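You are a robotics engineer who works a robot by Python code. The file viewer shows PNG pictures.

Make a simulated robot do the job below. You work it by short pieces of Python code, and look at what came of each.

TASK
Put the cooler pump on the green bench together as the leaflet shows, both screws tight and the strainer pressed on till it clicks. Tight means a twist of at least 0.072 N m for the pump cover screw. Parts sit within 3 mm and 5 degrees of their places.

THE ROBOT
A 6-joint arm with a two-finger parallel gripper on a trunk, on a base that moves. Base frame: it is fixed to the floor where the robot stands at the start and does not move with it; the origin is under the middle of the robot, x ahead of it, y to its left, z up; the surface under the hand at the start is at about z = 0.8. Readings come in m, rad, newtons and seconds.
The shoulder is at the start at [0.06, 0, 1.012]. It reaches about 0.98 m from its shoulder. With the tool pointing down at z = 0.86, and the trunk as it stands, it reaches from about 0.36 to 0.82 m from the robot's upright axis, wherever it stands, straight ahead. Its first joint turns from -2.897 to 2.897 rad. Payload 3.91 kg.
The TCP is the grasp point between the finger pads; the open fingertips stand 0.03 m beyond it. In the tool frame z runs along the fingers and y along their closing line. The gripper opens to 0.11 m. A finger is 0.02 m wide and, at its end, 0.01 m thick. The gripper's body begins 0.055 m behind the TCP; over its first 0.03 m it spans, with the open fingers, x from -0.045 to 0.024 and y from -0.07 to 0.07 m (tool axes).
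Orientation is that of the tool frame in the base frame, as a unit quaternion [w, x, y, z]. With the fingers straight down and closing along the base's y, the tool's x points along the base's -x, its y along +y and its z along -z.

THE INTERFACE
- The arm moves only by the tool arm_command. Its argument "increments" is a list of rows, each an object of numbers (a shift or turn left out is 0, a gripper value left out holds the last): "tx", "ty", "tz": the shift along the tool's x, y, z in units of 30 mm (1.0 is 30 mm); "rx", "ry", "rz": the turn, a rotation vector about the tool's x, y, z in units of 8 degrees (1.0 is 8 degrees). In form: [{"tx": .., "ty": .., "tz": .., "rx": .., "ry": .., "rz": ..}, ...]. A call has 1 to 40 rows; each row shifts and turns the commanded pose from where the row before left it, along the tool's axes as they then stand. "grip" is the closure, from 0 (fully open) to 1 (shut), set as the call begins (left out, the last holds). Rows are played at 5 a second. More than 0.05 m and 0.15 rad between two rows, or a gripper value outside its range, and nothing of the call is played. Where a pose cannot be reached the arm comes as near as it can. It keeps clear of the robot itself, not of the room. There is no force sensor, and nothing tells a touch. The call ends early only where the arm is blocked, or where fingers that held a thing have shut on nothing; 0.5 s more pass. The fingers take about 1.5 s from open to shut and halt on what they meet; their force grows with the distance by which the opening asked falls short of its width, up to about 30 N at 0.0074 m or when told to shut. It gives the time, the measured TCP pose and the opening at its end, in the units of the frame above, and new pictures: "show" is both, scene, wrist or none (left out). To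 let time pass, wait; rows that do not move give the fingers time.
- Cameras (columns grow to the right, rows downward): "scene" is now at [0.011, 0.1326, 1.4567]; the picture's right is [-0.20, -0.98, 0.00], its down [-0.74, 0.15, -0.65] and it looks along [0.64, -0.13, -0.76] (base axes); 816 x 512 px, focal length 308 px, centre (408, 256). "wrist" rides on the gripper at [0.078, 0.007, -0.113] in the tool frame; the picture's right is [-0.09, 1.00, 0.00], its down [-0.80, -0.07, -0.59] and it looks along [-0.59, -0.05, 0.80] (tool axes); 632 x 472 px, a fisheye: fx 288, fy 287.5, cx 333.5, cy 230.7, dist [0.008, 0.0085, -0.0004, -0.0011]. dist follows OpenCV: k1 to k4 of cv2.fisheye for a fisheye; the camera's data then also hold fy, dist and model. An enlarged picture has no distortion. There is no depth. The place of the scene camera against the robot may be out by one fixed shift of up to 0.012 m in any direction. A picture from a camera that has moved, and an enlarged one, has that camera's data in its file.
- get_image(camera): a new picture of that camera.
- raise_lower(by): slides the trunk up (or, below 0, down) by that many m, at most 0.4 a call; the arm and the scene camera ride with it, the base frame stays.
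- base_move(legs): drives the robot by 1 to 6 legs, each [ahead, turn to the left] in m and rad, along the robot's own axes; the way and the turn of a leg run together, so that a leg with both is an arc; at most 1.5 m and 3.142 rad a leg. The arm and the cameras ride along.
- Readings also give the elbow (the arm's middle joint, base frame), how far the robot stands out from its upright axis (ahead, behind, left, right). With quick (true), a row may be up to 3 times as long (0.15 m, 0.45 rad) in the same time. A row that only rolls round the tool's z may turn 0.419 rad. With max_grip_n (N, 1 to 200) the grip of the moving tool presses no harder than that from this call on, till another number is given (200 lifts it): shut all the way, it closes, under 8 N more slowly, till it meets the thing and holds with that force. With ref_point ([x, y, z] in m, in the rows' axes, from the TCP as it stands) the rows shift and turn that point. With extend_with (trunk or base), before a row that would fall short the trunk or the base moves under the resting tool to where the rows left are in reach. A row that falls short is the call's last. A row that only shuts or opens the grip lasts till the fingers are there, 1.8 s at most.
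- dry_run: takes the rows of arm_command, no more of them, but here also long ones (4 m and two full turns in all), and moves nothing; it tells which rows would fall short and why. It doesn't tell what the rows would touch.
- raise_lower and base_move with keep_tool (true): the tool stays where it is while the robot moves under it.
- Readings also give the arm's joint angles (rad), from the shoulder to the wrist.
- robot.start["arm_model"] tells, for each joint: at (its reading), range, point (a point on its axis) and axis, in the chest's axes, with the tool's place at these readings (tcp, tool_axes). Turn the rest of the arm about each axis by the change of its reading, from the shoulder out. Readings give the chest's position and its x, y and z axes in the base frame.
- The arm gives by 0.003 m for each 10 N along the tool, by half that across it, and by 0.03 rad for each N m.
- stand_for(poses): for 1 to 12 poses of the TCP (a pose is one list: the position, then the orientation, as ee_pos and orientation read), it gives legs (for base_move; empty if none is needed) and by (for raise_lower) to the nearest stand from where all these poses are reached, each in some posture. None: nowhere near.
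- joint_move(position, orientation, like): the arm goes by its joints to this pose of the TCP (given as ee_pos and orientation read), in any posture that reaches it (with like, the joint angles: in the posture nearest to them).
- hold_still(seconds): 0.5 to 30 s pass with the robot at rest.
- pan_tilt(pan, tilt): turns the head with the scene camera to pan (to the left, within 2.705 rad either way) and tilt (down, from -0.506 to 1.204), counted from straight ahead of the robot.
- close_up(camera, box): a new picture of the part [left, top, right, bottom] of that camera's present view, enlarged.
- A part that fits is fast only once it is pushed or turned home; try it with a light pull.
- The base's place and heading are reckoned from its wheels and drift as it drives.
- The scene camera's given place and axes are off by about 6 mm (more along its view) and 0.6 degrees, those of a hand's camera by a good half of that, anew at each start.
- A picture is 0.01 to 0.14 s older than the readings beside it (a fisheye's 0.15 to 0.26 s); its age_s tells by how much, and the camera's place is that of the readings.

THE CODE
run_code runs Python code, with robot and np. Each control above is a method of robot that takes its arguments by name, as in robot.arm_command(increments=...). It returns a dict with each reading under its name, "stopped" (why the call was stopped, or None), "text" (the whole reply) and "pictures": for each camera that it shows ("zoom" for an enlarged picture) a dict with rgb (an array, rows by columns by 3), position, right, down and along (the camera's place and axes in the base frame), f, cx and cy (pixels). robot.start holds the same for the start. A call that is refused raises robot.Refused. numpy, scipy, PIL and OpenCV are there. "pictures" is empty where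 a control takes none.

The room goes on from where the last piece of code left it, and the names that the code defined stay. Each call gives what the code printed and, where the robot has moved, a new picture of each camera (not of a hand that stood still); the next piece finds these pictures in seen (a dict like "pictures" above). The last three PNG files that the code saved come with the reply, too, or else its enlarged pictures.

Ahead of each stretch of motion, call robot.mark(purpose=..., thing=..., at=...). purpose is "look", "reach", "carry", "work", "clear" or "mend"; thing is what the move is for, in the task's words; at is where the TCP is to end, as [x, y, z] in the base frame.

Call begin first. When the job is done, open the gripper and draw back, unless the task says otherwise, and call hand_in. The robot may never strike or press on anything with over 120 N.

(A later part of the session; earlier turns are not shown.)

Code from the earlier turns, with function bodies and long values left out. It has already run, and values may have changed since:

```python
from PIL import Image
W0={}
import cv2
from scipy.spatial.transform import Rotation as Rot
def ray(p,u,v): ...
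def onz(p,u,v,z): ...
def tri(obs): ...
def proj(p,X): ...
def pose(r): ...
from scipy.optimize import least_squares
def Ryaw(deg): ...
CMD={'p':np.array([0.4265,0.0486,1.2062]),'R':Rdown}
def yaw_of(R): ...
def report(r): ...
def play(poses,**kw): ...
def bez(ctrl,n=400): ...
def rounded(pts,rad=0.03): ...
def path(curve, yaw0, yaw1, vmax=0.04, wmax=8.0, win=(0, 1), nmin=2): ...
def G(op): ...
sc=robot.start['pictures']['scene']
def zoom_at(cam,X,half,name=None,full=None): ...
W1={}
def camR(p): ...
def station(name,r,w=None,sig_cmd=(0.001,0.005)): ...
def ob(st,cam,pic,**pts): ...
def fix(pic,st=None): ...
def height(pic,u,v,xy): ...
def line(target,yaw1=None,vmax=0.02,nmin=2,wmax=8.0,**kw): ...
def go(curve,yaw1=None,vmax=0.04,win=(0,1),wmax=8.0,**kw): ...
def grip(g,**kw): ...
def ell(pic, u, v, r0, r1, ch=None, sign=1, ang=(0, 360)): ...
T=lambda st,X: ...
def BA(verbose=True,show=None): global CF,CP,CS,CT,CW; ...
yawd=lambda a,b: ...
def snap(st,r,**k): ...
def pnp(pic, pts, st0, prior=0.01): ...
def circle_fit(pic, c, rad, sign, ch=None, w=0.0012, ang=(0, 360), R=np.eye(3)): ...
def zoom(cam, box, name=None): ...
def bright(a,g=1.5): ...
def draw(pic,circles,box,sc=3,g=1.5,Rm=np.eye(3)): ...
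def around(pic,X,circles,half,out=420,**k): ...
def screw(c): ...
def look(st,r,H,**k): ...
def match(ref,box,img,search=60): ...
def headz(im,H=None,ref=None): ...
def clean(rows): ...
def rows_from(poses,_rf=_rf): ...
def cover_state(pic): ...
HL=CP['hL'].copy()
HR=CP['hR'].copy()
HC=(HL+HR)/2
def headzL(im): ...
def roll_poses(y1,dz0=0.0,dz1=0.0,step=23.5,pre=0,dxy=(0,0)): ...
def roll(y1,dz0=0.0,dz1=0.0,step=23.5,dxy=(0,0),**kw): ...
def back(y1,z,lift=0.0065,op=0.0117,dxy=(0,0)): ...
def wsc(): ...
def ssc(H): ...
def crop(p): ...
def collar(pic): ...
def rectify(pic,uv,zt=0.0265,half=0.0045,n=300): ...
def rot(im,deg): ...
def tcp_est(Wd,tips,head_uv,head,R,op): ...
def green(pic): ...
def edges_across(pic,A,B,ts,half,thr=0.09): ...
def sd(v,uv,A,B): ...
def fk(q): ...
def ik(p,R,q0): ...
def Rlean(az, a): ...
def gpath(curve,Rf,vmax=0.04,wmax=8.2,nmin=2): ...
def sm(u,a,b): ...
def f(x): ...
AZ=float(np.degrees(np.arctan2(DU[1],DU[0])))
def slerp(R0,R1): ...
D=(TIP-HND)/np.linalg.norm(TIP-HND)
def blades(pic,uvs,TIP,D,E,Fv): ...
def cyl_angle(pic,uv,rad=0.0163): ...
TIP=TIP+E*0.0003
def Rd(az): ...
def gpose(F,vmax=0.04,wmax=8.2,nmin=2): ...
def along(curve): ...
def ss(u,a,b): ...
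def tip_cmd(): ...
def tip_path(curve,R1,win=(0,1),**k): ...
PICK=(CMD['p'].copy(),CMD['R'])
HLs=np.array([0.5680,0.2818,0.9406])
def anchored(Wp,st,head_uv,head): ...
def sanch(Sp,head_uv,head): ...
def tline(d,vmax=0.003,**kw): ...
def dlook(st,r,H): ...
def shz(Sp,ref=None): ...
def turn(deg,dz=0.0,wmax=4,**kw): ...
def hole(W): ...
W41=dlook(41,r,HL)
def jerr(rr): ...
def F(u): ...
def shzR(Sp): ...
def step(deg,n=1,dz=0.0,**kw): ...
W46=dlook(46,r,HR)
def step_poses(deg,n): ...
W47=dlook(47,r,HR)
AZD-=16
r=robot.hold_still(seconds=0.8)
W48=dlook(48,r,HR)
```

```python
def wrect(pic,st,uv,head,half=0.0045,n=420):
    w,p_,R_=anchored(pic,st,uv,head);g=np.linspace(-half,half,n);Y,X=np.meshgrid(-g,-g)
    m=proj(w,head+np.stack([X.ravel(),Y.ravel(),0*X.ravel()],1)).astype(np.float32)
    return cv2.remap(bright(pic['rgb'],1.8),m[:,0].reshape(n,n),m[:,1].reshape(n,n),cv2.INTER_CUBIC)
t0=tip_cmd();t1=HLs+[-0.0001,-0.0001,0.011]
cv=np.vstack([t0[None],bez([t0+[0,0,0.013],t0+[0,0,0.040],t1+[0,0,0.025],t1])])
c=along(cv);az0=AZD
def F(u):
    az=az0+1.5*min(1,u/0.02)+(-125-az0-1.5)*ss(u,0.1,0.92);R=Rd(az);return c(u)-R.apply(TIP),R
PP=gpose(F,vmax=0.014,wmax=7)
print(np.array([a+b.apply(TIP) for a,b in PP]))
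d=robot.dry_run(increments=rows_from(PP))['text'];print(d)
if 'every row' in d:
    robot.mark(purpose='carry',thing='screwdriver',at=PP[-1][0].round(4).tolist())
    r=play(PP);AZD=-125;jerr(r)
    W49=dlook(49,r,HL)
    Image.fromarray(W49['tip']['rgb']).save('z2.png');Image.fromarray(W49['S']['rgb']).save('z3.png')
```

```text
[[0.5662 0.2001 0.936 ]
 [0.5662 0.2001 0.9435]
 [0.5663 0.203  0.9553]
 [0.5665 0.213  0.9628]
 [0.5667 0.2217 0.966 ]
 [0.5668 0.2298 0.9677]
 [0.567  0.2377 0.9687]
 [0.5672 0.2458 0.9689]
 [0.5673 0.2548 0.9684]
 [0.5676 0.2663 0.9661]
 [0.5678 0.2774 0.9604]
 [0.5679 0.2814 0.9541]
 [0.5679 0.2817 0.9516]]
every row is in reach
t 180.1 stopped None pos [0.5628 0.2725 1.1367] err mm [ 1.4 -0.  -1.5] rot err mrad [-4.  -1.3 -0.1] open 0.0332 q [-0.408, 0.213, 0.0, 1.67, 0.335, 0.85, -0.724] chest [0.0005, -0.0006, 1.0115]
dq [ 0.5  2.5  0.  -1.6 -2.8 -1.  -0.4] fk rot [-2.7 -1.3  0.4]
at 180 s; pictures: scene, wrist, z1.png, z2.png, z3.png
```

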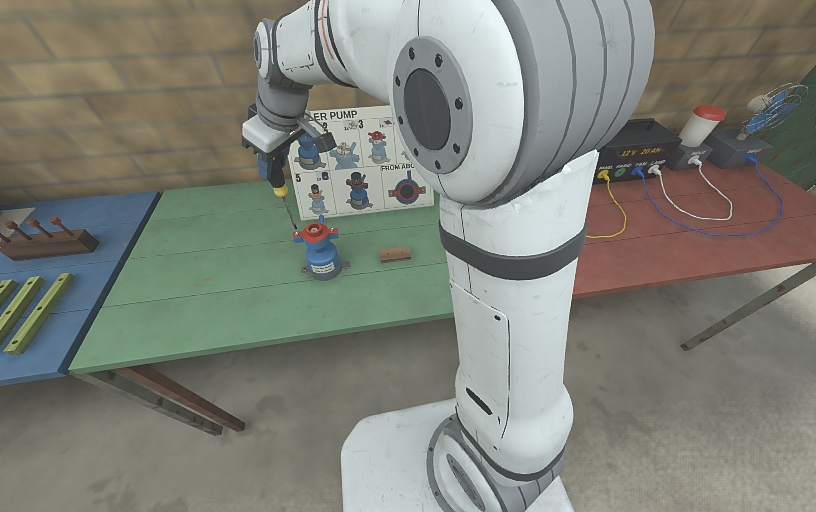

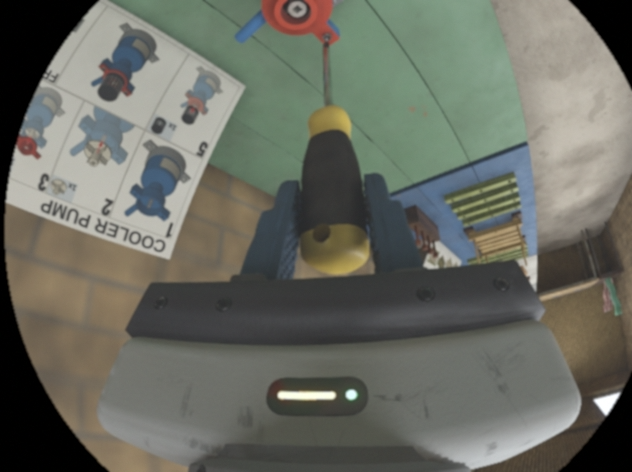

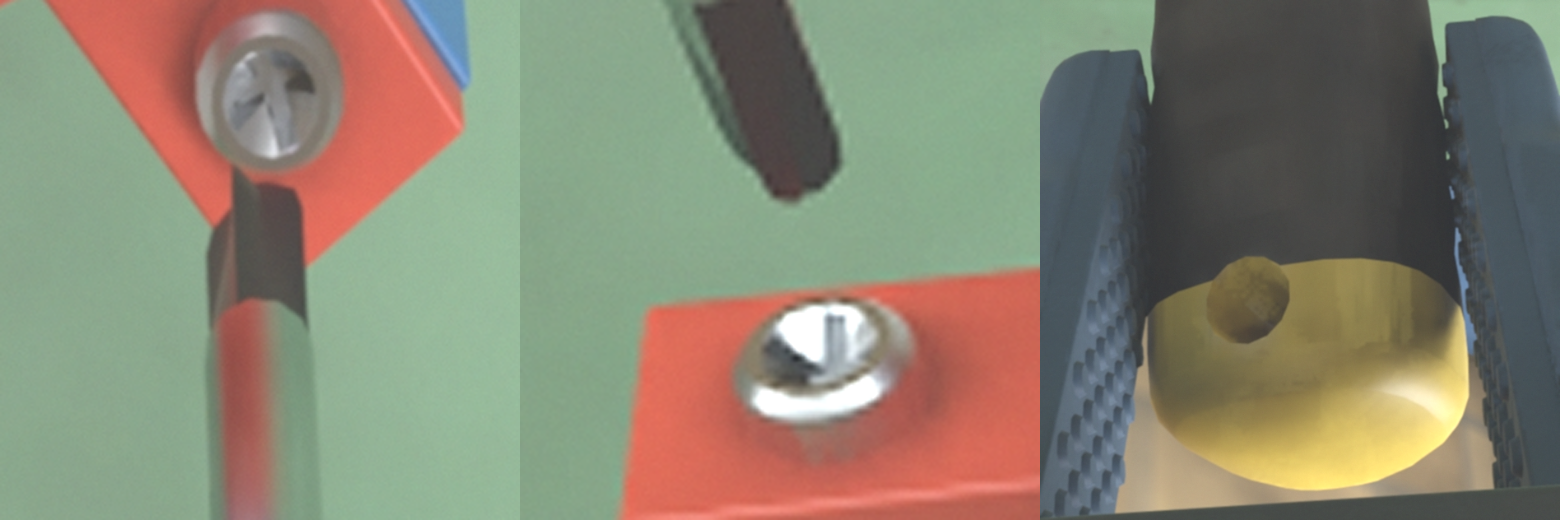

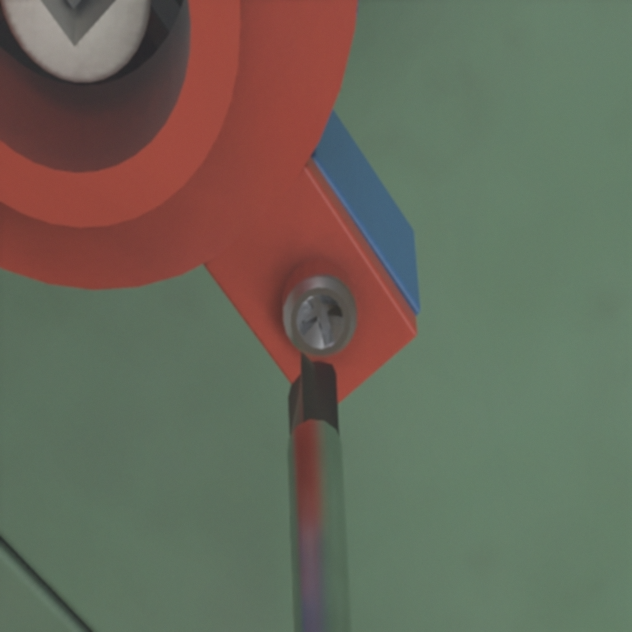

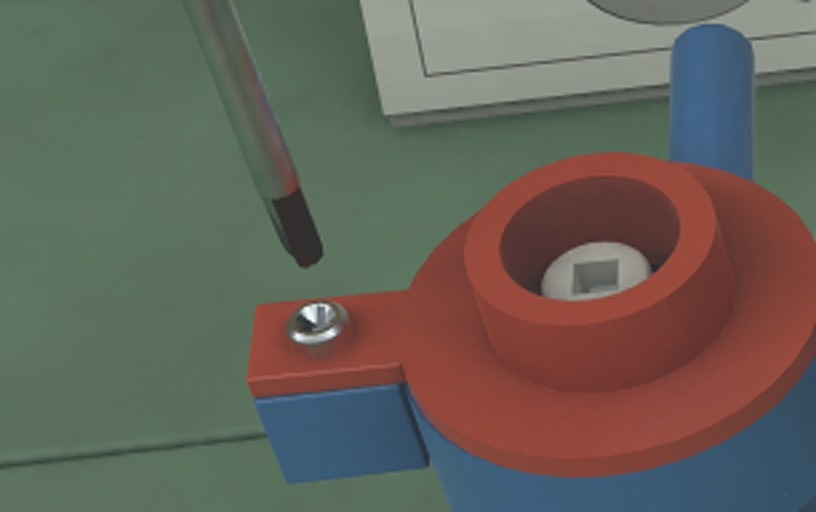

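```python
w,p_,R_=anchored(W49['tip'],49,(320,321),HLs);s=sanch(W49['S'],(316,316.5),HLs)
d,q=match(W41['S']['rgb'],(262,232,322,285),W49['S']['rgb'],100);uv=np.array([290.0,255.4])+d;print(uv,q)
sh,e=tri([(w,314.5,451),(s,*uv)]);dd=sh-HLs;print('shoulder',dd*1000,e)
if np.abs(dd[:2]).max()<0.003:
    mv=np.array([-dd[0]*0.85,-dd[1]*0.85,-(dd[2]-0.0127)-0.0025])
    robot.mark(purpose='work',thing='second pump cover screw',at=(CMD['p']+mv).round(4).tolist())
    t0=tip_cmd();r=play(tip_path(rounded([t0,t0+[mv[0],mv[1],-0.004],t0+mv],0.002),CMD['R'],vmax=0.004));jerr(r)
    W50=dlook(50,r,HL);Image.open('z1.png').save('z2.png')
    d,q=match(W41['S']['rgb'],(262,232,322,285),W50['S']['rgb'],100);print('vs seated',d,q)
    if np.abs(d).max()<4:
        r=step(24,4);AZD-=24;jerr(r)
        r=robot.hold_still(seconds=0.8);report(r);jerr(r)
        W51=dlook(51,r,HL);shz(W51['S'])
```

```text
[277.6173 184.64  ] 0.939
shoulder [ 0.8195 -1.1549 25.8263] [0.0002 0.0002]
t 182.0 stopped None pos [0.5604 0.2735 1.1244] err mm [-0.3 -0.   1.8] rot err mrad [ 1.6 -7.7  0.3] open 0.0332 q [-0.41, 0.215, 0.0, 1.71, 0.349, 0.803, -0.742] chest [0.0003, -0.0007, 1.0115]
dq [ 1.  -3.8  0.   6.4 -0.  -9.2 -3. ] fk rot [ 0.6 -7.2 -1.3]
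vs seated [1.077 1.589] 0.977
t 183.4 stopped None pos [0.5572 0.2759 1.1226] err mm [-0.4 -1.1  0. ] rot err mrad [ 2.3 -4.4 14.7] open 0.0332 q [-0.499, 0.183, 0.0, 1.751, 0.035, 0.703, -0.079] chest [0.0001, -0.0007, 1.0115]
dq [  3.4  -4.6   0.    6.1  10.6  -5.7 -25. ] fk rot [ 0.4 -5.3 14.6]
t 184.2 stopped None pos [0.5572 0.2758 1.1226] err mm [-0.4 -1.2  0. ] rot err mrad [ 0.5 -5.  14.2] open 0.0332 q [-0.499, 0.183, 0.0, 1.751, 0.035, 0.703, -0.077] chest [0.0002, -0.0008, 1.0115]
dq [  3.4  -4.6   0.    6.1  10.6  -5.7 -23. ] fk rot [ 1.2 -4.8 12.9]
shoulder [289.3 255.9] 0.757 [-0.13  0.45 12.68]
at 184 s; pictures: scene, wrist, z2.png, z1.png
```

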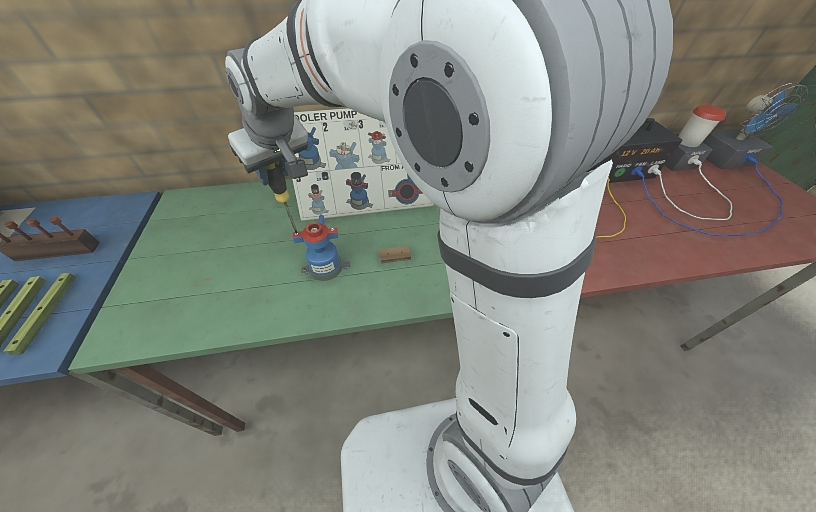

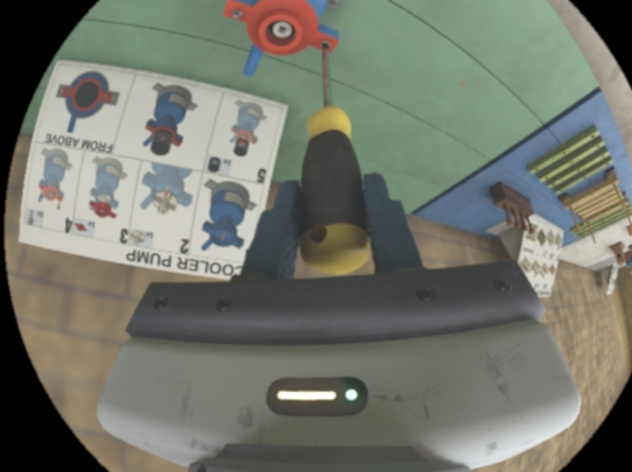

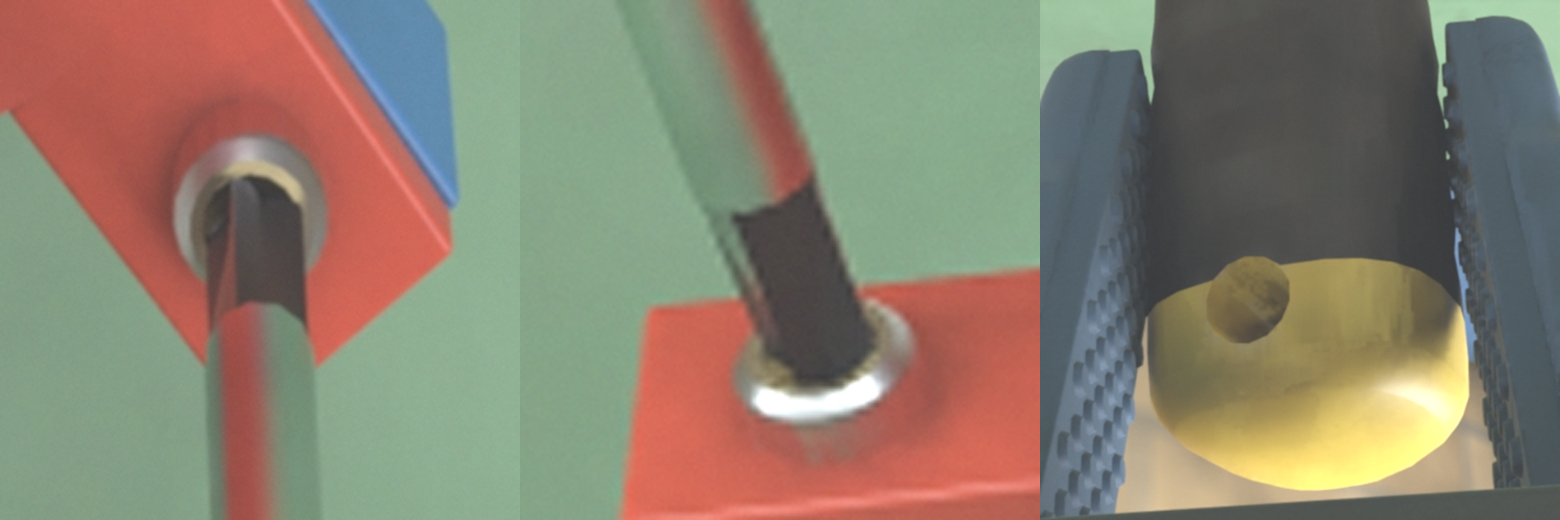

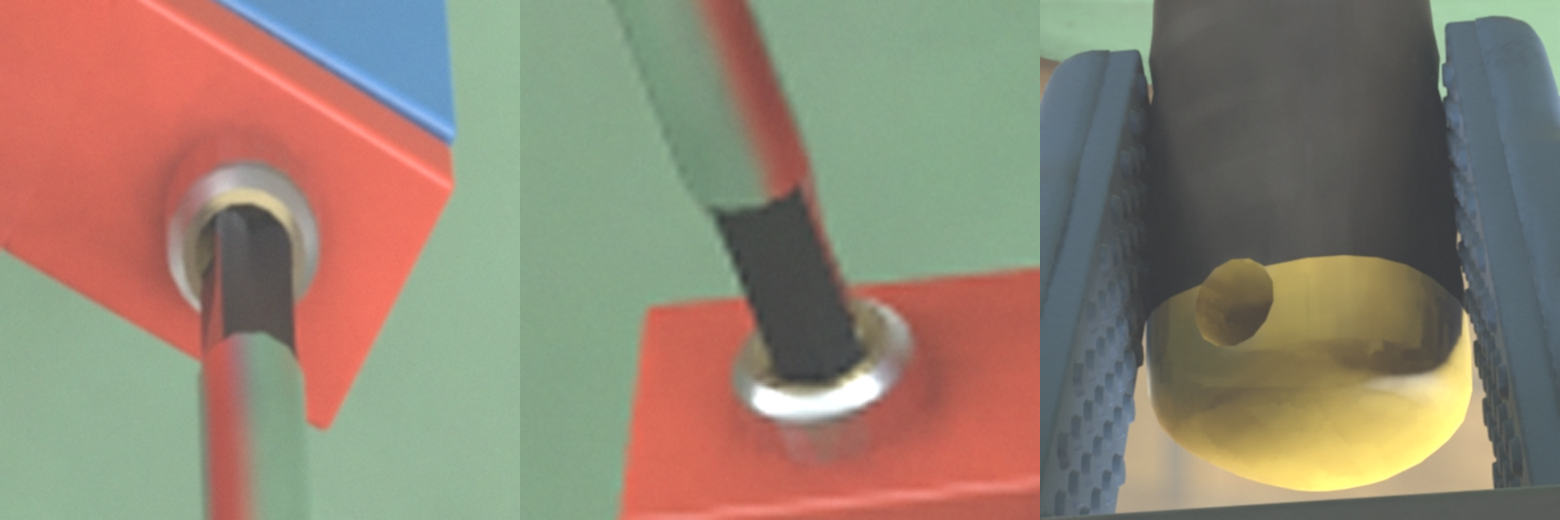

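```python
t0=tip_cmd();t1=PICK[0]+PICK[1].apply(TIP)+[0,0,0.0008]
c=along(np.vstack([t0[None],bez([t0+[0,0,0.015],t0+[0,0,0.09],t1+[0,0,0.14],t1+[0,0,0.02]]),t1[None]]));az0=AZD
a0=-np.degrees(np.arctan2(D[0],D[2]));Rfix=Rlean(az0,a0).inv()*CMD['R'];print(np.degrees(Rfix.magnitude()))
def F(u):
    k=sm(u,0.04,0.85);R=Rlean(az0+1.2*min(1,u/0.008)+(AZ-az0-1.2)*k,a0+(58-a0)*ss(u,0.08,0.93))*Rot.from_rotvec(Rfix.as_rotvec()*(1-k))
    return c(u)-R.apply(TIP),R
PP=gpose(F,vmax=0.03,wmax=8)
print(np.array([np.r_[a,a+b.apply(TIP),a+b.apply([0,0,-0.205])] for a,b in PP]))
d=robot.dry_run(increments=rows_from(PP))['text'];print(d)
if 'every row' in d:
    robot.mark(purpose='carry',thing='screwdriver',at=PP[-1][0].round(4).tolist())
    r=play(PP)
    S52=zoom_at('scene',[0.59,0.55,0.83],40,'z3.png')
    S52b=zoom_at('scene',HC,20,'z2.png')
    S52s=zoom_at('scene',[0.61,-0.23,0.82],18,'z1.png')
```

```text
0.17963637321141004
[[0.5576 0.2768 1.1244 0.5672 0.2827 0.9378 0.4737 0.2255 1.3042]
 [0.5577 0.2768 1.1321 0.5672 0.2827 0.9456 0.4741 0.2248 1.312 ]
 [0.5582 0.2768 1.1431 0.5675 0.2831 0.9565 0.4769 0.2214 1.323 ]
 [0.562  0.2809 1.155  0.5704 0.2879 0.9684 0.4861 0.2185 1.3349]
 [0.5729 0.2945 1.1639 0.5779 0.2998 0.9771 0.5071 0.2266 1.3458]
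 [0.5889 0.317  1.1672 0.5876 0.3154 0.9803 0.5376 0.2486 1.3535]
 [0.604  0.3425 1.1661 0.5967 0.3299 0.9797 0.5674 0.2796 1.3577]
 [0.6165 0.3691 1.1622 0.6048 0.3429 0.9775 0.5927 0.3163 1.3588]
 [0.6262 0.3965 1.1559 0.6123 0.3549 0.9742 0.6128 0.3571 1.3567]
 [0.6328 0.4241 1.1475 0.6194 0.3663 0.9702 0.6271 0.4008 1.3511]
 [0.6363 0.4516 1.1368 0.6262 0.3771 0.9657 0.6353 0.4463 1.3417]
 [0.6367 0.4783 1.1239 0.6327 0.3875 0.9606 0.637  0.4921 1.3285]
 [0.6342 0.5038 1.1088 0.6391 0.3977 0.9549 0.6324 0.537  1.3111]
 [0.629  0.5273 1.0915 0.6453 0.4077 0.9487 0.6215 0.5797 1.2895]
 [0.6213 0.5483 1.072  0.6514 0.4175 0.9418 0.6047 0.6186 1.2638]
 [0.6115 0.5662 1.0505 0.6575 0.4273 0.9343 0.5825 0.6524 1.2342]
 [0.6001 0.5806 1.0271 0.6635 0.4368 0.9258 0.556  0.6797 1.2011]
 [0.5878 0.5909 1.0022 0.6694 0.4462 0.9164 0.5262 0.6992 1.165 ]
 [0.575  0.5968 0.9761 0.6751 0.4554 0.9059 0.4944 0.71   1.1267]
 [0.5625 0.5981 0.9492 0.6805 0.464  0.8939 0.4622 0.7113 1.0876]
 [0.5506 0.5945 0.9222 0.6854 0.4719 0.8804 0.4311 0.7025 1.049 ]
 [0.5398 0.5861 0.8964 0.6895 0.4785 0.8653 0.4029 0.6839 1.0135]
 [0.5387 0.5867 0.8733 0.6924 0.4831 0.849  0.3954 0.6828 0.984 ]
 [0.5398 0.5889 0.8542 0.6937 0.4851 0.8322 0.3954 0.6858 0.9629]
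 [0.5398 0.589  0.8405 0.6937 0.4852 0.8185 0.3955 0.6859 0.9491]
 [0.5398 0.589  0.8323 0.6937 0.4852 0.8103 0.3955 0.6859 0.9409]
 [0.5398 0.589  0.8296 0.6937 0.4852 0.8076 0.3955 0.6859 0.9382]]
would fall short: row 11, 12, 13, 14, 15, 16, 17, 18, 19, 20, 21, 23, 24, 25, 26 (row 11: the arm is stretched; short by 0.028 m and 0.122 rad; another posture of the arm reaches the last pose; with extend_with the robot looks for a place from which the rows are in reach)
at 184 s; pictures: scene, wrist
```

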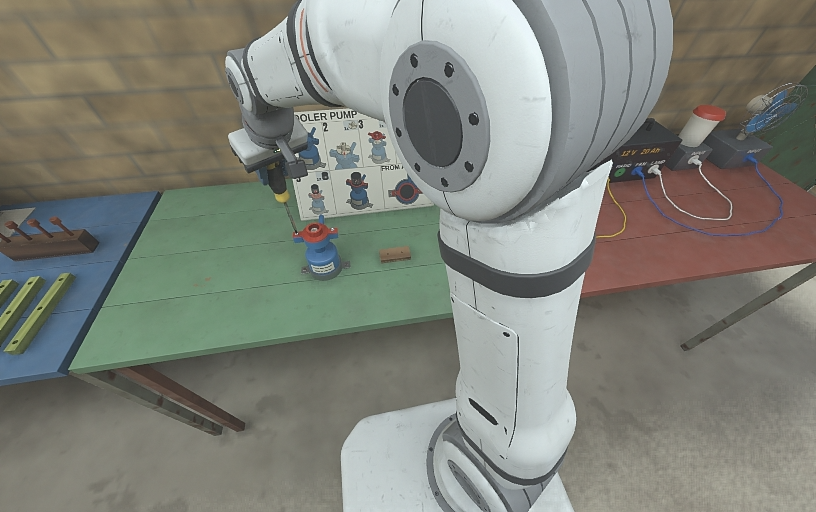

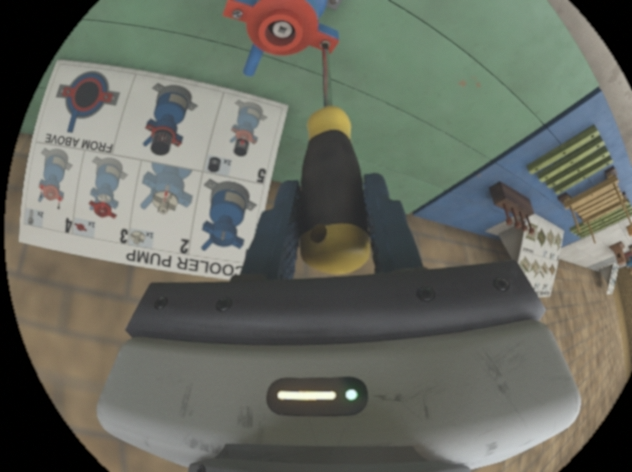

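```python
R0=CMD['R'];R0b=Rot.from_euler('z',1.2,degrees=True)*R0;f1=slerp(R0,R0b);f2=slerp(R0b,PICK[1])
def F(u):
    R=f1(u/0.008) if u<0.008 else f2(ss(u,0.04,0.93))
    return c(u)-R.apply(TIP),R
PP=gpose(F,vmax=0.03,wmax=8)
print(np.array([np.r_[a,a+b.apply(TIP),a+b.apply([0,0,-0.205]),np.linalg.norm(a+b.apply([0,0,-0.205])-[0.06,0,1.012])] for a,b in PP]))
d=robot.dry_run(increments=rows_from(PP))['text'];print(d)
if 'every row' in d:
    robot.mark(purpose='carry',thing='screwdriver',at=PP[-1][0].round(4).tolist())
    r=play(PP)
    S52=zoom_at('scene',[0.59,0.55,0.83],40,'z3.png')
    S52b=zoom_at('scene',HC,20,'z2.png')
    S52s=zoom_at('scene',[0.61,-0.23,0.82],18,'z1.png')
```

```text
[[0.5576 0.2768 1.1244 0.5672 0.2827 0.9378 0.4737 0.2255 1.3043 0.5544]
 [0.5577 0.2768 1.1325 0.5672 0.2827 0.9459 0.4741 0.2248 1.3123 0.5588]
 [0.5584 0.2786 1.1464 0.5679 0.2838 0.9598 0.4751 0.2271 1.3265 0.5681]
 [0.5638 0.2921 1.1595 0.5732 0.2922 0.9728 0.4818 0.2436 1.341  0.5878]
 [0.5723 0.3154 1.1654 0.5817 0.3059 0.979  0.4926 0.2729 1.3495 0.6128]
 [0.5806 0.3436 1.1656 0.5909 0.3206 0.9804 0.5037 0.3099 1.3526 0.6395]
 [0.587  0.3722 1.1617 0.5993 0.3341 0.9792 0.5125 0.349  1.3513 0.6646]
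 [0.5913 0.4005 1.1548 0.6072 0.3467 0.9766 0.5186 0.3892 1.3462 0.6881]
 [0.5935 0.4284 1.1451 0.6146 0.3586 0.973  0.5216 0.4297 1.3371 0.7095]
 [0.5938 0.4547 1.133  0.6217 0.3699 0.9688 0.5214 0.4692 1.3243 0.7284]
 [0.5923 0.4788 1.1189 0.6283 0.3805 0.9641 0.5183 0.5062 1.3081 0.7443]
 [0.5893 0.5006 1.1031 0.6346 0.3906 0.9589 0.5126 0.5404 1.289  0.7574]
 [0.5851 0.52   1.0858 0.6407 0.4004 0.9534 0.5045 0.5715 1.2671 0.7677]
 [0.58   0.5369 1.0671 0.6466 0.4099 0.9473 0.4945 0.5992 1.2427 0.7753]
 [0.5742 0.5513 1.0472 0.6525 0.4192 0.9406 0.4828 0.6233 1.216  0.7803]
 [0.568  0.5631 1.0262 0.6583 0.4285 0.9332 0.4699 0.6435 1.1873 0.7828]
 [0.5616 0.5725 1.0042 0.6641 0.4378 0.9249 0.4561 0.6597 1.1569 0.783 ]
 [0.5554 0.5795 0.9811 0.67   0.4472 0.9154 0.442  0.6719 1.1247 0.781 ]
 [0.5496 0.5842 0.9565 0.676  0.4568 0.904  0.4278 0.6801 1.0906 0.7772]
 [0.5446 0.5869 0.9295 0.6822 0.4668 0.8895 0.4142 0.6846 1.0539 0.7719]
 [0.5411 0.5879 0.9004 0.6882 0.4764 0.8708 0.4028 0.6857 1.0158 0.7666]
 [0.5397 0.5883 0.8749 0.6921 0.4826 0.8512 0.3967 0.6854 0.9851 0.7641]
 [0.5398 0.5889 0.855  0.6936 0.4851 0.833  0.3954 0.6857 0.9637 0.7649]
 [0.5398 0.589  0.8409 0.6937 0.4852 0.8189 0.3955 0.6859 0.9495 0.7661]
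 [0.5398 0.589  0.8324 0.6937 0.4852 0.8104 0.3955 0.6859 0.941  0.7668]
 [0.5398 0.589  0.8296 0.6937 0.4852 0.8076 0.3955 0.6859 0.9382 0.7671]]
would fall short: row 15, 16, 17, 18, 19, 21, 22, 23, 24, 25 (row 15: the arm is stretched; short by 0.017 m and 0.087 rad; another posture of the arm reaches the last pose; with extend_with the robot looks for a place from which the rows are in reach)
at 184 s; pictures: scene, wrist
```

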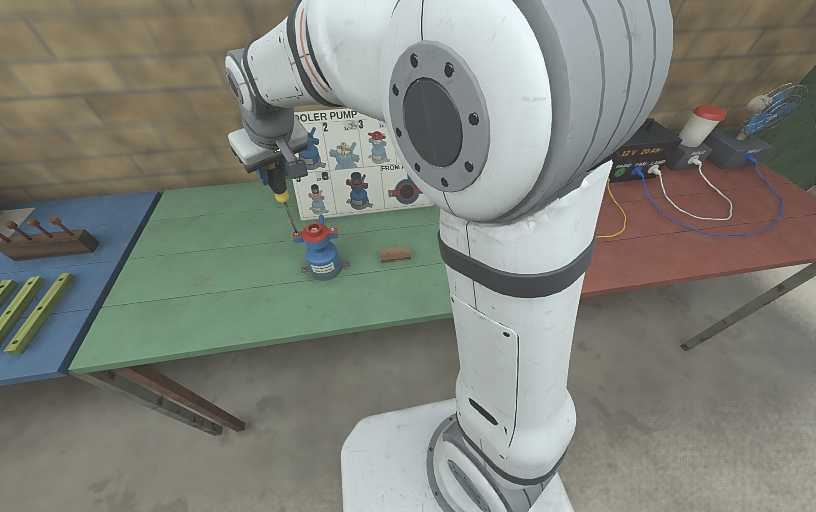

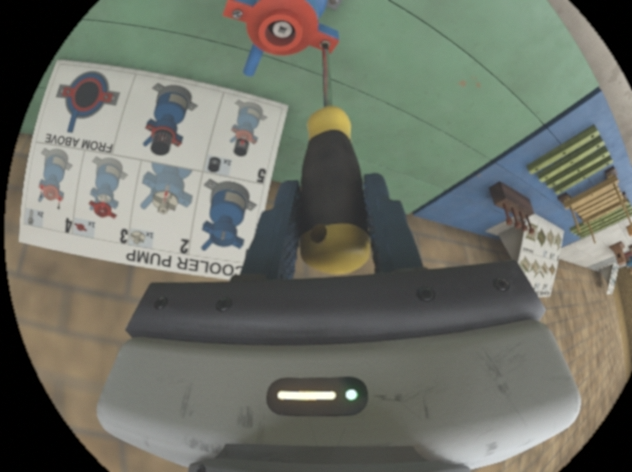

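```python
t1=PICK[0]+PICK[1].apply(TIP)+[-0.002,-0.003,0.0008]
c=along(np.vstack([t0[None],bez([t0+[0,0,0.015],t0+[0,0,0.08],t1+[-0.02,-0.02,0.10],t1+[0,0,0.015]]),t1[None]]))
PP=gpose(F,vmax=0.03,wmax=8)
print(np.array([np.r_[a,a+b.apply(TIP),np.linalg.norm(a+b.apply([0,0,-0.205])-[0.06,0,1.012])] for a,b in PP]))
d=robot.dry_run(increments=rows_from(PP))['text'];print(d)
if 'every row' in d:
    robot.mark(purpose='carry',thing='screwdriver',at=PP[-1][0].round(4).tolist())
    r=play(PP)
    S52=zoom_at('scene',[0.59,0.55,0.83],40,'z3.png')
    S52b=zoom_at('scene',HC,20,'z2.png')
    S52s=zoom_at('scene',[0.61,-0.23,0.82],18,'z1.png')
```

```text
[[0.5576 0.2768 1.1243 0.5672 0.2827 0.9378 0.5544]
 [0.5577 0.2768 1.1328 0.5672 0.2827 0.9463 0.559 ]
 [0.5587 0.2798 1.1471 0.5682 0.2844 0.9605 0.5696]
 [0.5652 0.2968 1.1564 0.5745 0.2952 0.9697 0.5901]
 [0.5734 0.3223 1.1567 0.583  0.3095 0.9705 0.6139]
 [0.5804 0.3509 1.1522 0.5911 0.3234 0.9676 0.6385]
 [0.585  0.3793 1.1446 0.5985 0.3358 0.9633 0.6616]
 [0.5875 0.4073 1.1344 0.6053 0.3471 0.9583 0.6831]
 [0.5878 0.4339 1.1221 0.6116 0.3577 0.953  0.7022]
 [0.5863 0.4582 1.108  0.6175 0.3675 0.9475 0.7186]
 [0.5832 0.4804 1.0923 0.6231 0.3768 0.9419 0.7322]
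 [0.5787 0.5002 1.0752 0.6284 0.3857 0.9361 0.7432]
 [0.5733 0.5176 1.0568 0.6337 0.3943 0.93   0.7517]
 [0.567  0.5325 1.0374 0.6389 0.4028 0.9236 0.7576]
 [0.5603 0.5449 1.0171 0.6442 0.4113 0.9169 0.7612]
 [0.5534 0.5549 0.996  0.6495 0.4199 0.9096 0.7625]
 [0.5466 0.5625 0.9743 0.655  0.4287 0.9016 0.7618]
 [0.5404 0.568  0.9517 0.6608 0.4379 0.8926 0.7594]
 [0.5351 0.5718 0.928  0.6672 0.4478 0.8819 0.7557]
 [0.5316 0.5746 0.9019 0.6746 0.4592 0.8679 0.7521]
 [0.5316 0.578  0.8754 0.6827 0.4708 0.8503 0.752 ]
 [0.535  0.5828 0.8555 0.6888 0.4789 0.8334 0.7573]
 [0.5378 0.586  0.8414 0.6917 0.4822 0.8194 0.7625]
 [0.5378 0.586  0.8325 0.6917 0.4822 0.8105 0.7632]
 [0.5378 0.586  0.8296 0.6917 0.4822 0.8076 0.7635]]
every row is in reach
t 189.5 stopped None pos [0.5377 0.5858 0.8298] err mm [-0.1 -0.2  0.2] rot err mrad [-5.9 -2.9  1.1] open 0.0332 q [-1.117, 1.419, 0.0, 0.52, -1.007, 1.491, -1.189] chest [0.0004, -0.0006, 1.0115]
at 190 s; pictures: scene, wrist, z3.png, z2.png, z1.png
```

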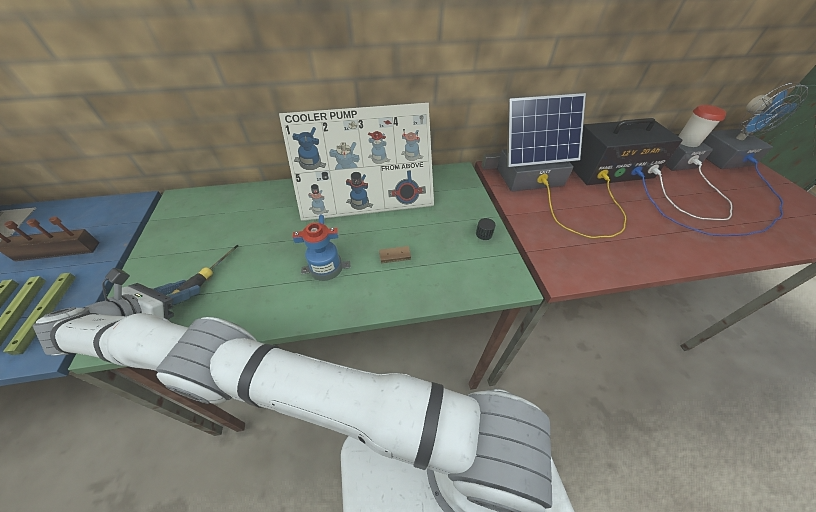

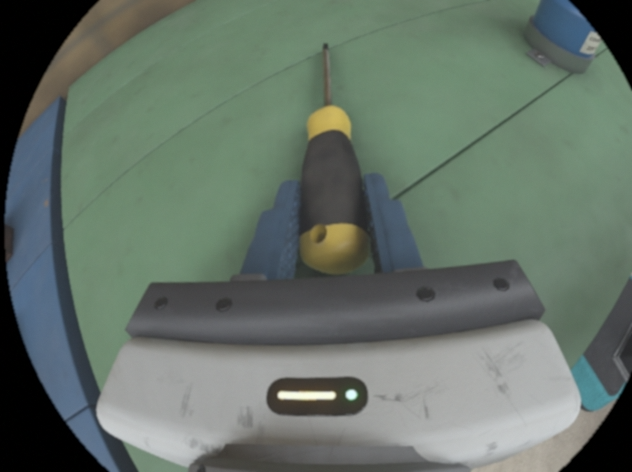

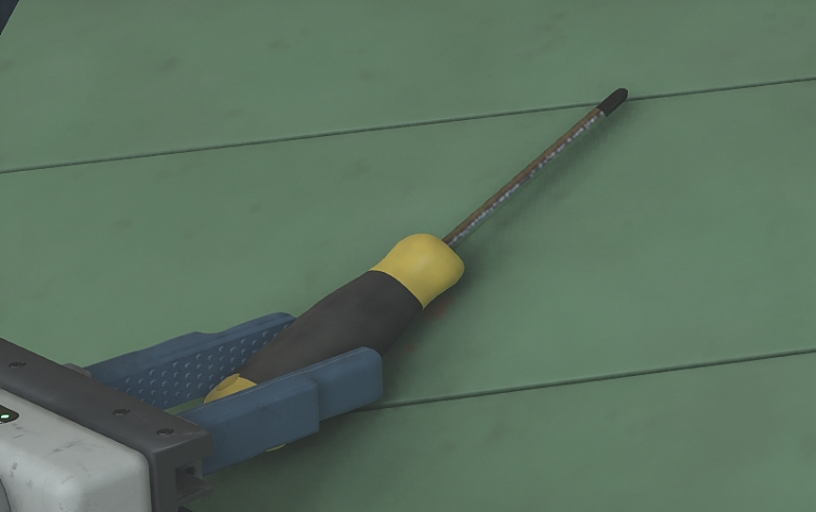

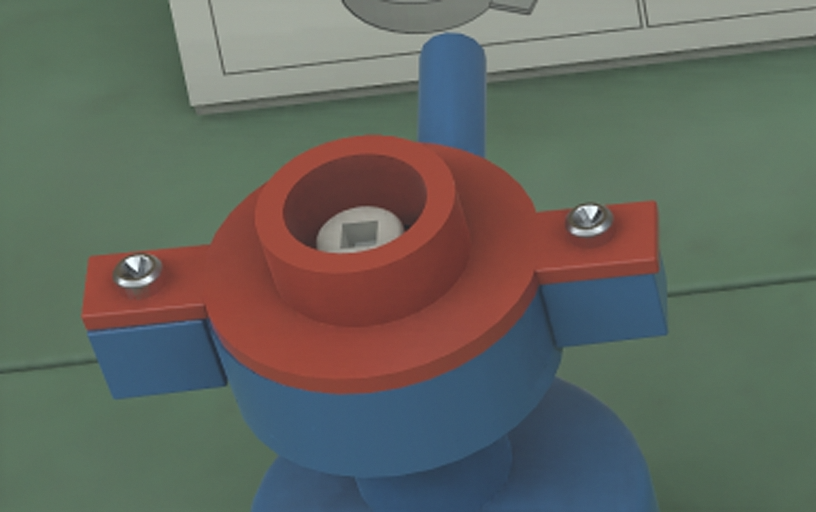

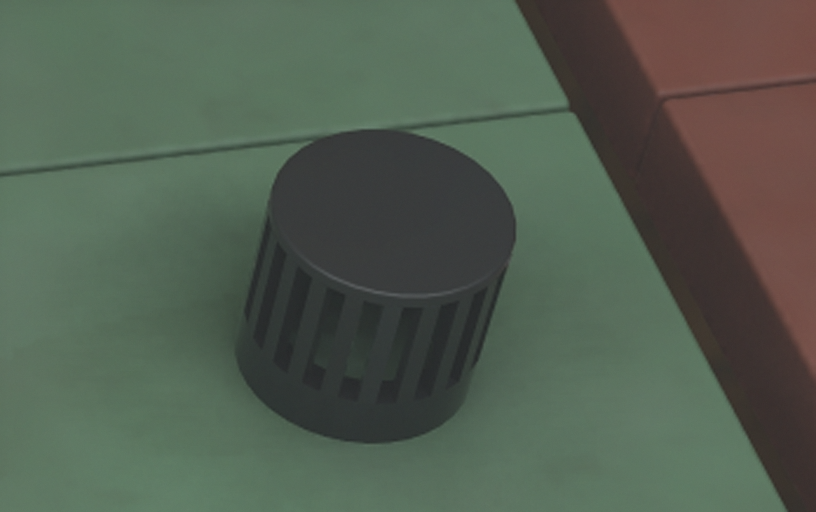

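```python
robot.mark(purpose='clear',thing='screwdriver',at=(CMD['p']+[0,0,0.05]).round(4).tolist())
r=grip(G(0.066))
S53=zoom_at('scene',[0.59,0.55,0.83],40,'z3.png')
s=fix(S52s);w=fix(W1['str'],1);w0=fix(W0['fL'],0)
top_s=[(270,200),(290,156),(330,134),(380,128),(440,139),(490,172),(516,228),(500,270),(455,292),(410,296),(350,285),(300,256)]
bot_s=[(236,350),(250,390),(290,422),(340,439),(380,442),(430,432),(462,408)]
top_w=[(204,208),(215,180),(250,167),(285,171),(225,255)]
def rr(pic,uvs,c,z,rad): return [np.linalg.norm(onz(pic,*uv,z)[:2]-c)-rad for uv in uvs]
o=least_squares(lambda x:1e3*np.array(rr(s,top_s,x[:2],x[2],x[3])+rr(s,bot_s,x[:2],0.8005,x[3])+rr(w0,top_w,x[:2],x[2],x[3])),[0.6,-0.23,0.845,0.023],x_scale=1e-3);print(o.x,o.fun.round(1))
STR=o.x
cs=[([*STR[:2],STR[2]],STR[3]),([*STR[:2],0.8005],STR[3])]
Image.fromarray(np.hstack([draw(w,cs,(0,0,632,632),1),around(s,[*STR[:2],0.82],cs,200,632)])).save('z1.png')
```

```text
t 190.5 stopped None pos [0.5377 0.5859 0.8295] err mm [-0.1 -0.1 -0.1] rot err mrad [-5.9 -2.9  1.1] open 0.0666 q [-1.117, 1.421, 0.0, 0.52, -1.007, 1.489, -1.189] chest [0.0004, -0.0006, 1.0115]
[ 0.6074 -0.2249  0.8433  0.0249] [ 0.2 -0.2 -0.2 -0.2  0.2 -0.2 -0.3  0.4  0.1 -0.1  0.1  0.3 -0.3  0.4  0.2 -0.1 -0.1  0.3  0.5 -0.2 -0.2 -0.8 -0.4  0.5]
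at 191 s; pictures: scene, wrist, z3.png, z1.png
```

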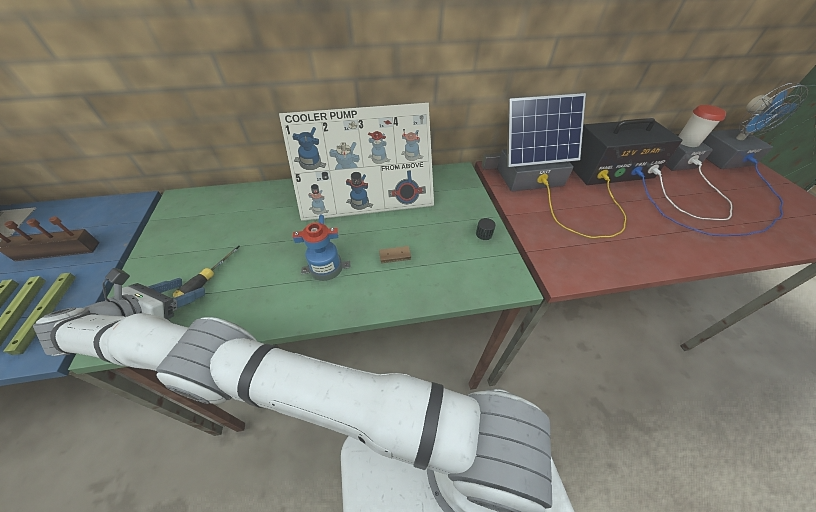

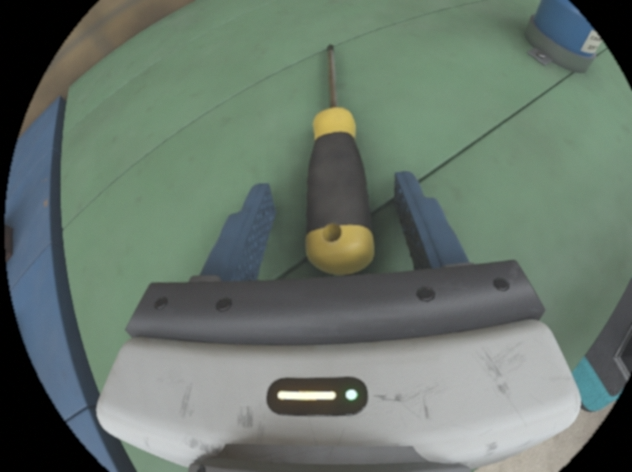

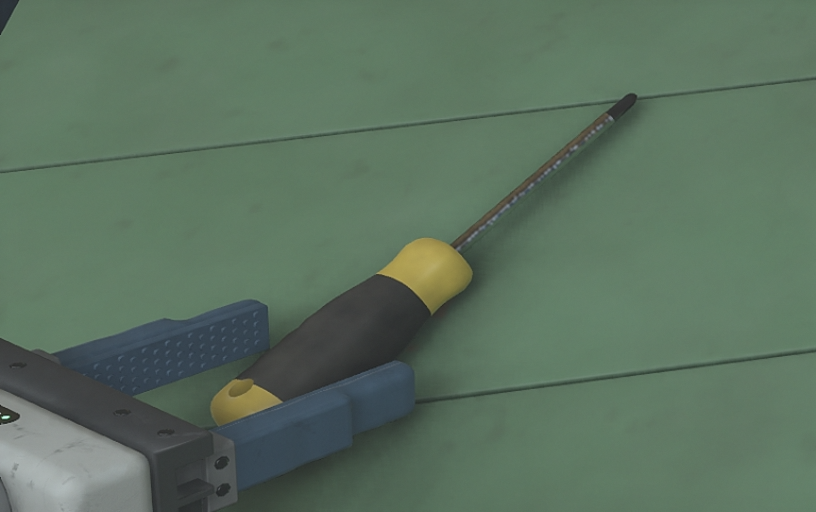

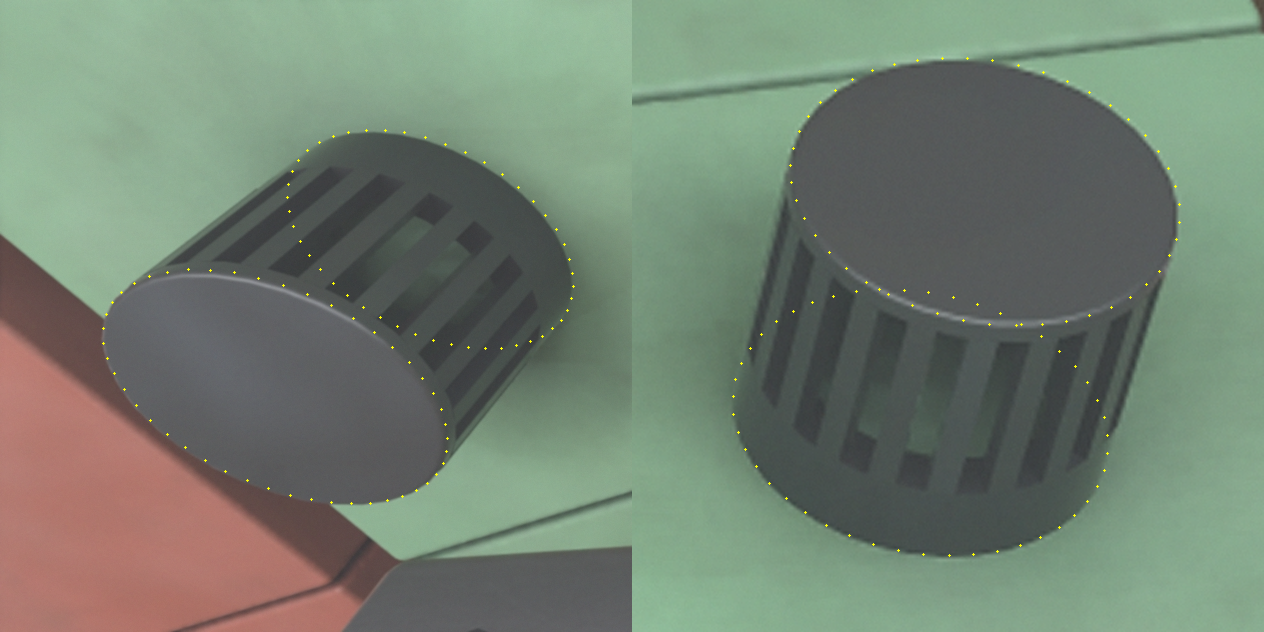

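```python
scf=fix(sc);print('box base',onz(scf,510,190,0.8),onz(scf,566,184,0.8))
p=CMD['p'].copy();tgt=np.array([STR[0],STR[1],0.842])
cv=np.vstack([p[None],bez([p+[0,0,0.03],p+[0,0,0.30],tgt+[0,0,0.28],tgt+[0,0,0.055]]),tgt[None]])
PP=gpath(cv,lambda u:Rlean(AZ+(-60-AZ)*sm(u,0.08,0.7),58*(1-ss(u,0.05,0.6))),vmax=0.045)
print(np.array([np.r_[a,(a+b.apply([0,0,0.031]))[2],np.linalg.norm(a+b.apply([0,0,-0.205])-[0.06,0,1.012])] for a,b in PP]))
d=robot.dry_run(increments=rows_from(PP))['text'];print(d)
```

```text
box base [ 0.7925 -0.3872  0.8   ] [ 0.788  -0.5954  0.8   ]
[[ 0.5378  0.586   0.8349  0.8185  0.763 ]
 [ 0.5378  0.586   0.8509  0.8344  0.7618]
 [ 0.5379  0.5848  0.8773  0.8609  0.7593]
 [ 0.5388  0.5744  0.9128  0.8961  0.75  ]
 [ 0.5409  0.55    0.9493  0.9316  0.7357]
 [ 0.5438  0.5169  0.9786  0.9593  0.7164]
 [ 0.547   0.479   1.0016  0.9803  0.6953]
 [ 0.5505  0.4386  1.0195  0.9961  0.6746]
 [ 0.5541  0.3967  1.0336  1.008   0.6553]
 [ 0.5578  0.3538  1.0445  1.0171  0.6382]
 [ 0.5615  0.3103  1.0527  1.0238  0.6235]
 [ 0.5652  0.2665  1.0585  1.0286  0.6115]
 [ 0.569   0.2224  1.0623  1.0317  0.6022]
 [ 0.5728  0.1782  1.064   1.0331  0.5952]
 [ 0.5766  0.134   1.0637  1.0327  0.59  ]
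 [ 0.5804  0.0898  1.0614  1.0304  0.586 ]
 [ 0.5842  0.0458  1.0571  1.0261  0.5826]
 [ 0.5879  0.002   1.0505  1.0195  0.5814]
 [ 0.5916 -0.0413  1.0413  1.0103  0.5824]
 [ 0.5953 -0.0838  1.0291  0.9981  0.5855]
 [ 0.5988 -0.125   1.013   0.982   0.5902]
 [ 0.6021 -0.1638  0.9918  0.9608  0.5957]
 [ 0.605  -0.1976  0.9633  0.9323  0.6004]
 [ 0.607  -0.2202  0.9258  0.8948  0.6014]
 [ 0.6074 -0.2249  0.8893  0.8583  0.5974]
 [ 0.6074 -0.2249  0.863   0.832   0.5944]
 [ 0.6074 -0.2249  0.8472  0.8162  0.5931]
 [ 0.6074 -0.2249  0.842   0.811   0.5928]]
every row is in reach
at 191 s; pictures: scene, wrist
```

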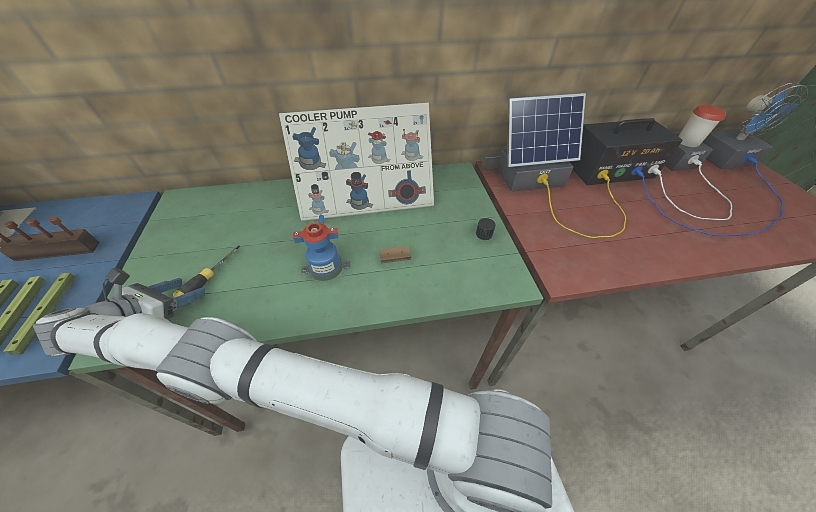

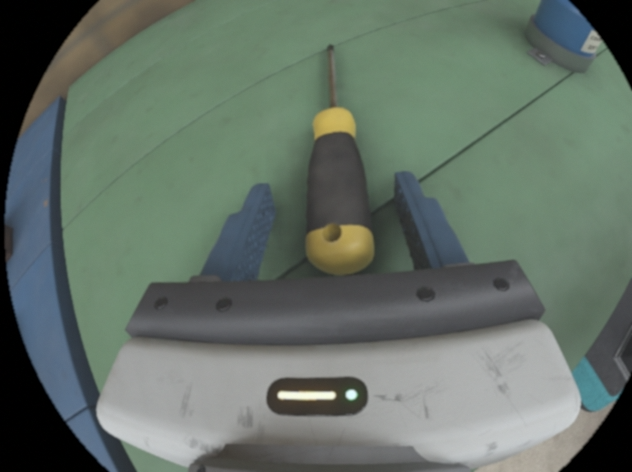

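```python
cv=np.vstack([p[None],bez([p+[0,0,0.03],p+[0,0,0.27],tgt+[0,0,0.25],tgt+[0,0,0.07]]),tgt[None]])
PP=gpath(cv,lambda u:Rlean(AZ+(-60-AZ)*sm(u,0.08,0.7),58*(1-ss(u,0.05,0.6))),vmax=0.042)
d=robot.dry_run(increments=rows_from(PP))['text'];print(d,len(PP),min((a+b.apply([0,0,0.031]))[2] for a,b in PP if 0.1<a[1]<0.38))
if 'every row' in d:
    robot.mark(purpose='reach',thing='strainer',at=tgt.round(4).tolist())
    r=play(PP,grip=G(0.076));CMD['yaw']=yaw_of(CMD['R']);print(CMD['yaw'])
    Wa=zoom('wrist',[233,100,433,300],'z2.png')
    cf=circle_fit(fix(Wa,'tool'),[0,0,0.0415],0.025,1,w=0.004,ang=(-60,60));print(cf)
    if not r['stopped'] and np.abs(cf[0][:2]).max()<0.003:
        r=grip(1.0,max_grip_n=200)
    W54=snap(54,r)
    W54['s']=zoom('wrist',[233,100,433,300],'z1.png')
```

```text
every row is in reach 30 0.9938667172383981
t 197.0 stopped None pos [ 0.6092 -0.2247  0.8431] err mm [1.8 0.2 1.1] rot err mrad [1.  1.7 7.2] open 0.0765 q [0.389, 0.752, 0.0, 1.588, 0.002, 0.799, -2.489] chest [0.0004, -0.0006, 1.0115]
120.00000000000001
(array([-0.0006,  0.0008,  0.0415]), np.float64(0.02488), 0.023)
t 198.3 stopped None pos [ 0.6099 -0.225   0.8424] err mm [ 2.5 -0.1  0.4] rot err mrad [1.  1.7 7.2] open 0.0484 q [0.389, 0.754, 0.0, 1.587, 0.002, 0.801, -2.489] chest [0.0004, -0.0007, 1.0115]
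at 198 s; pictures: scene, wrist, z2.png, z1.png
```

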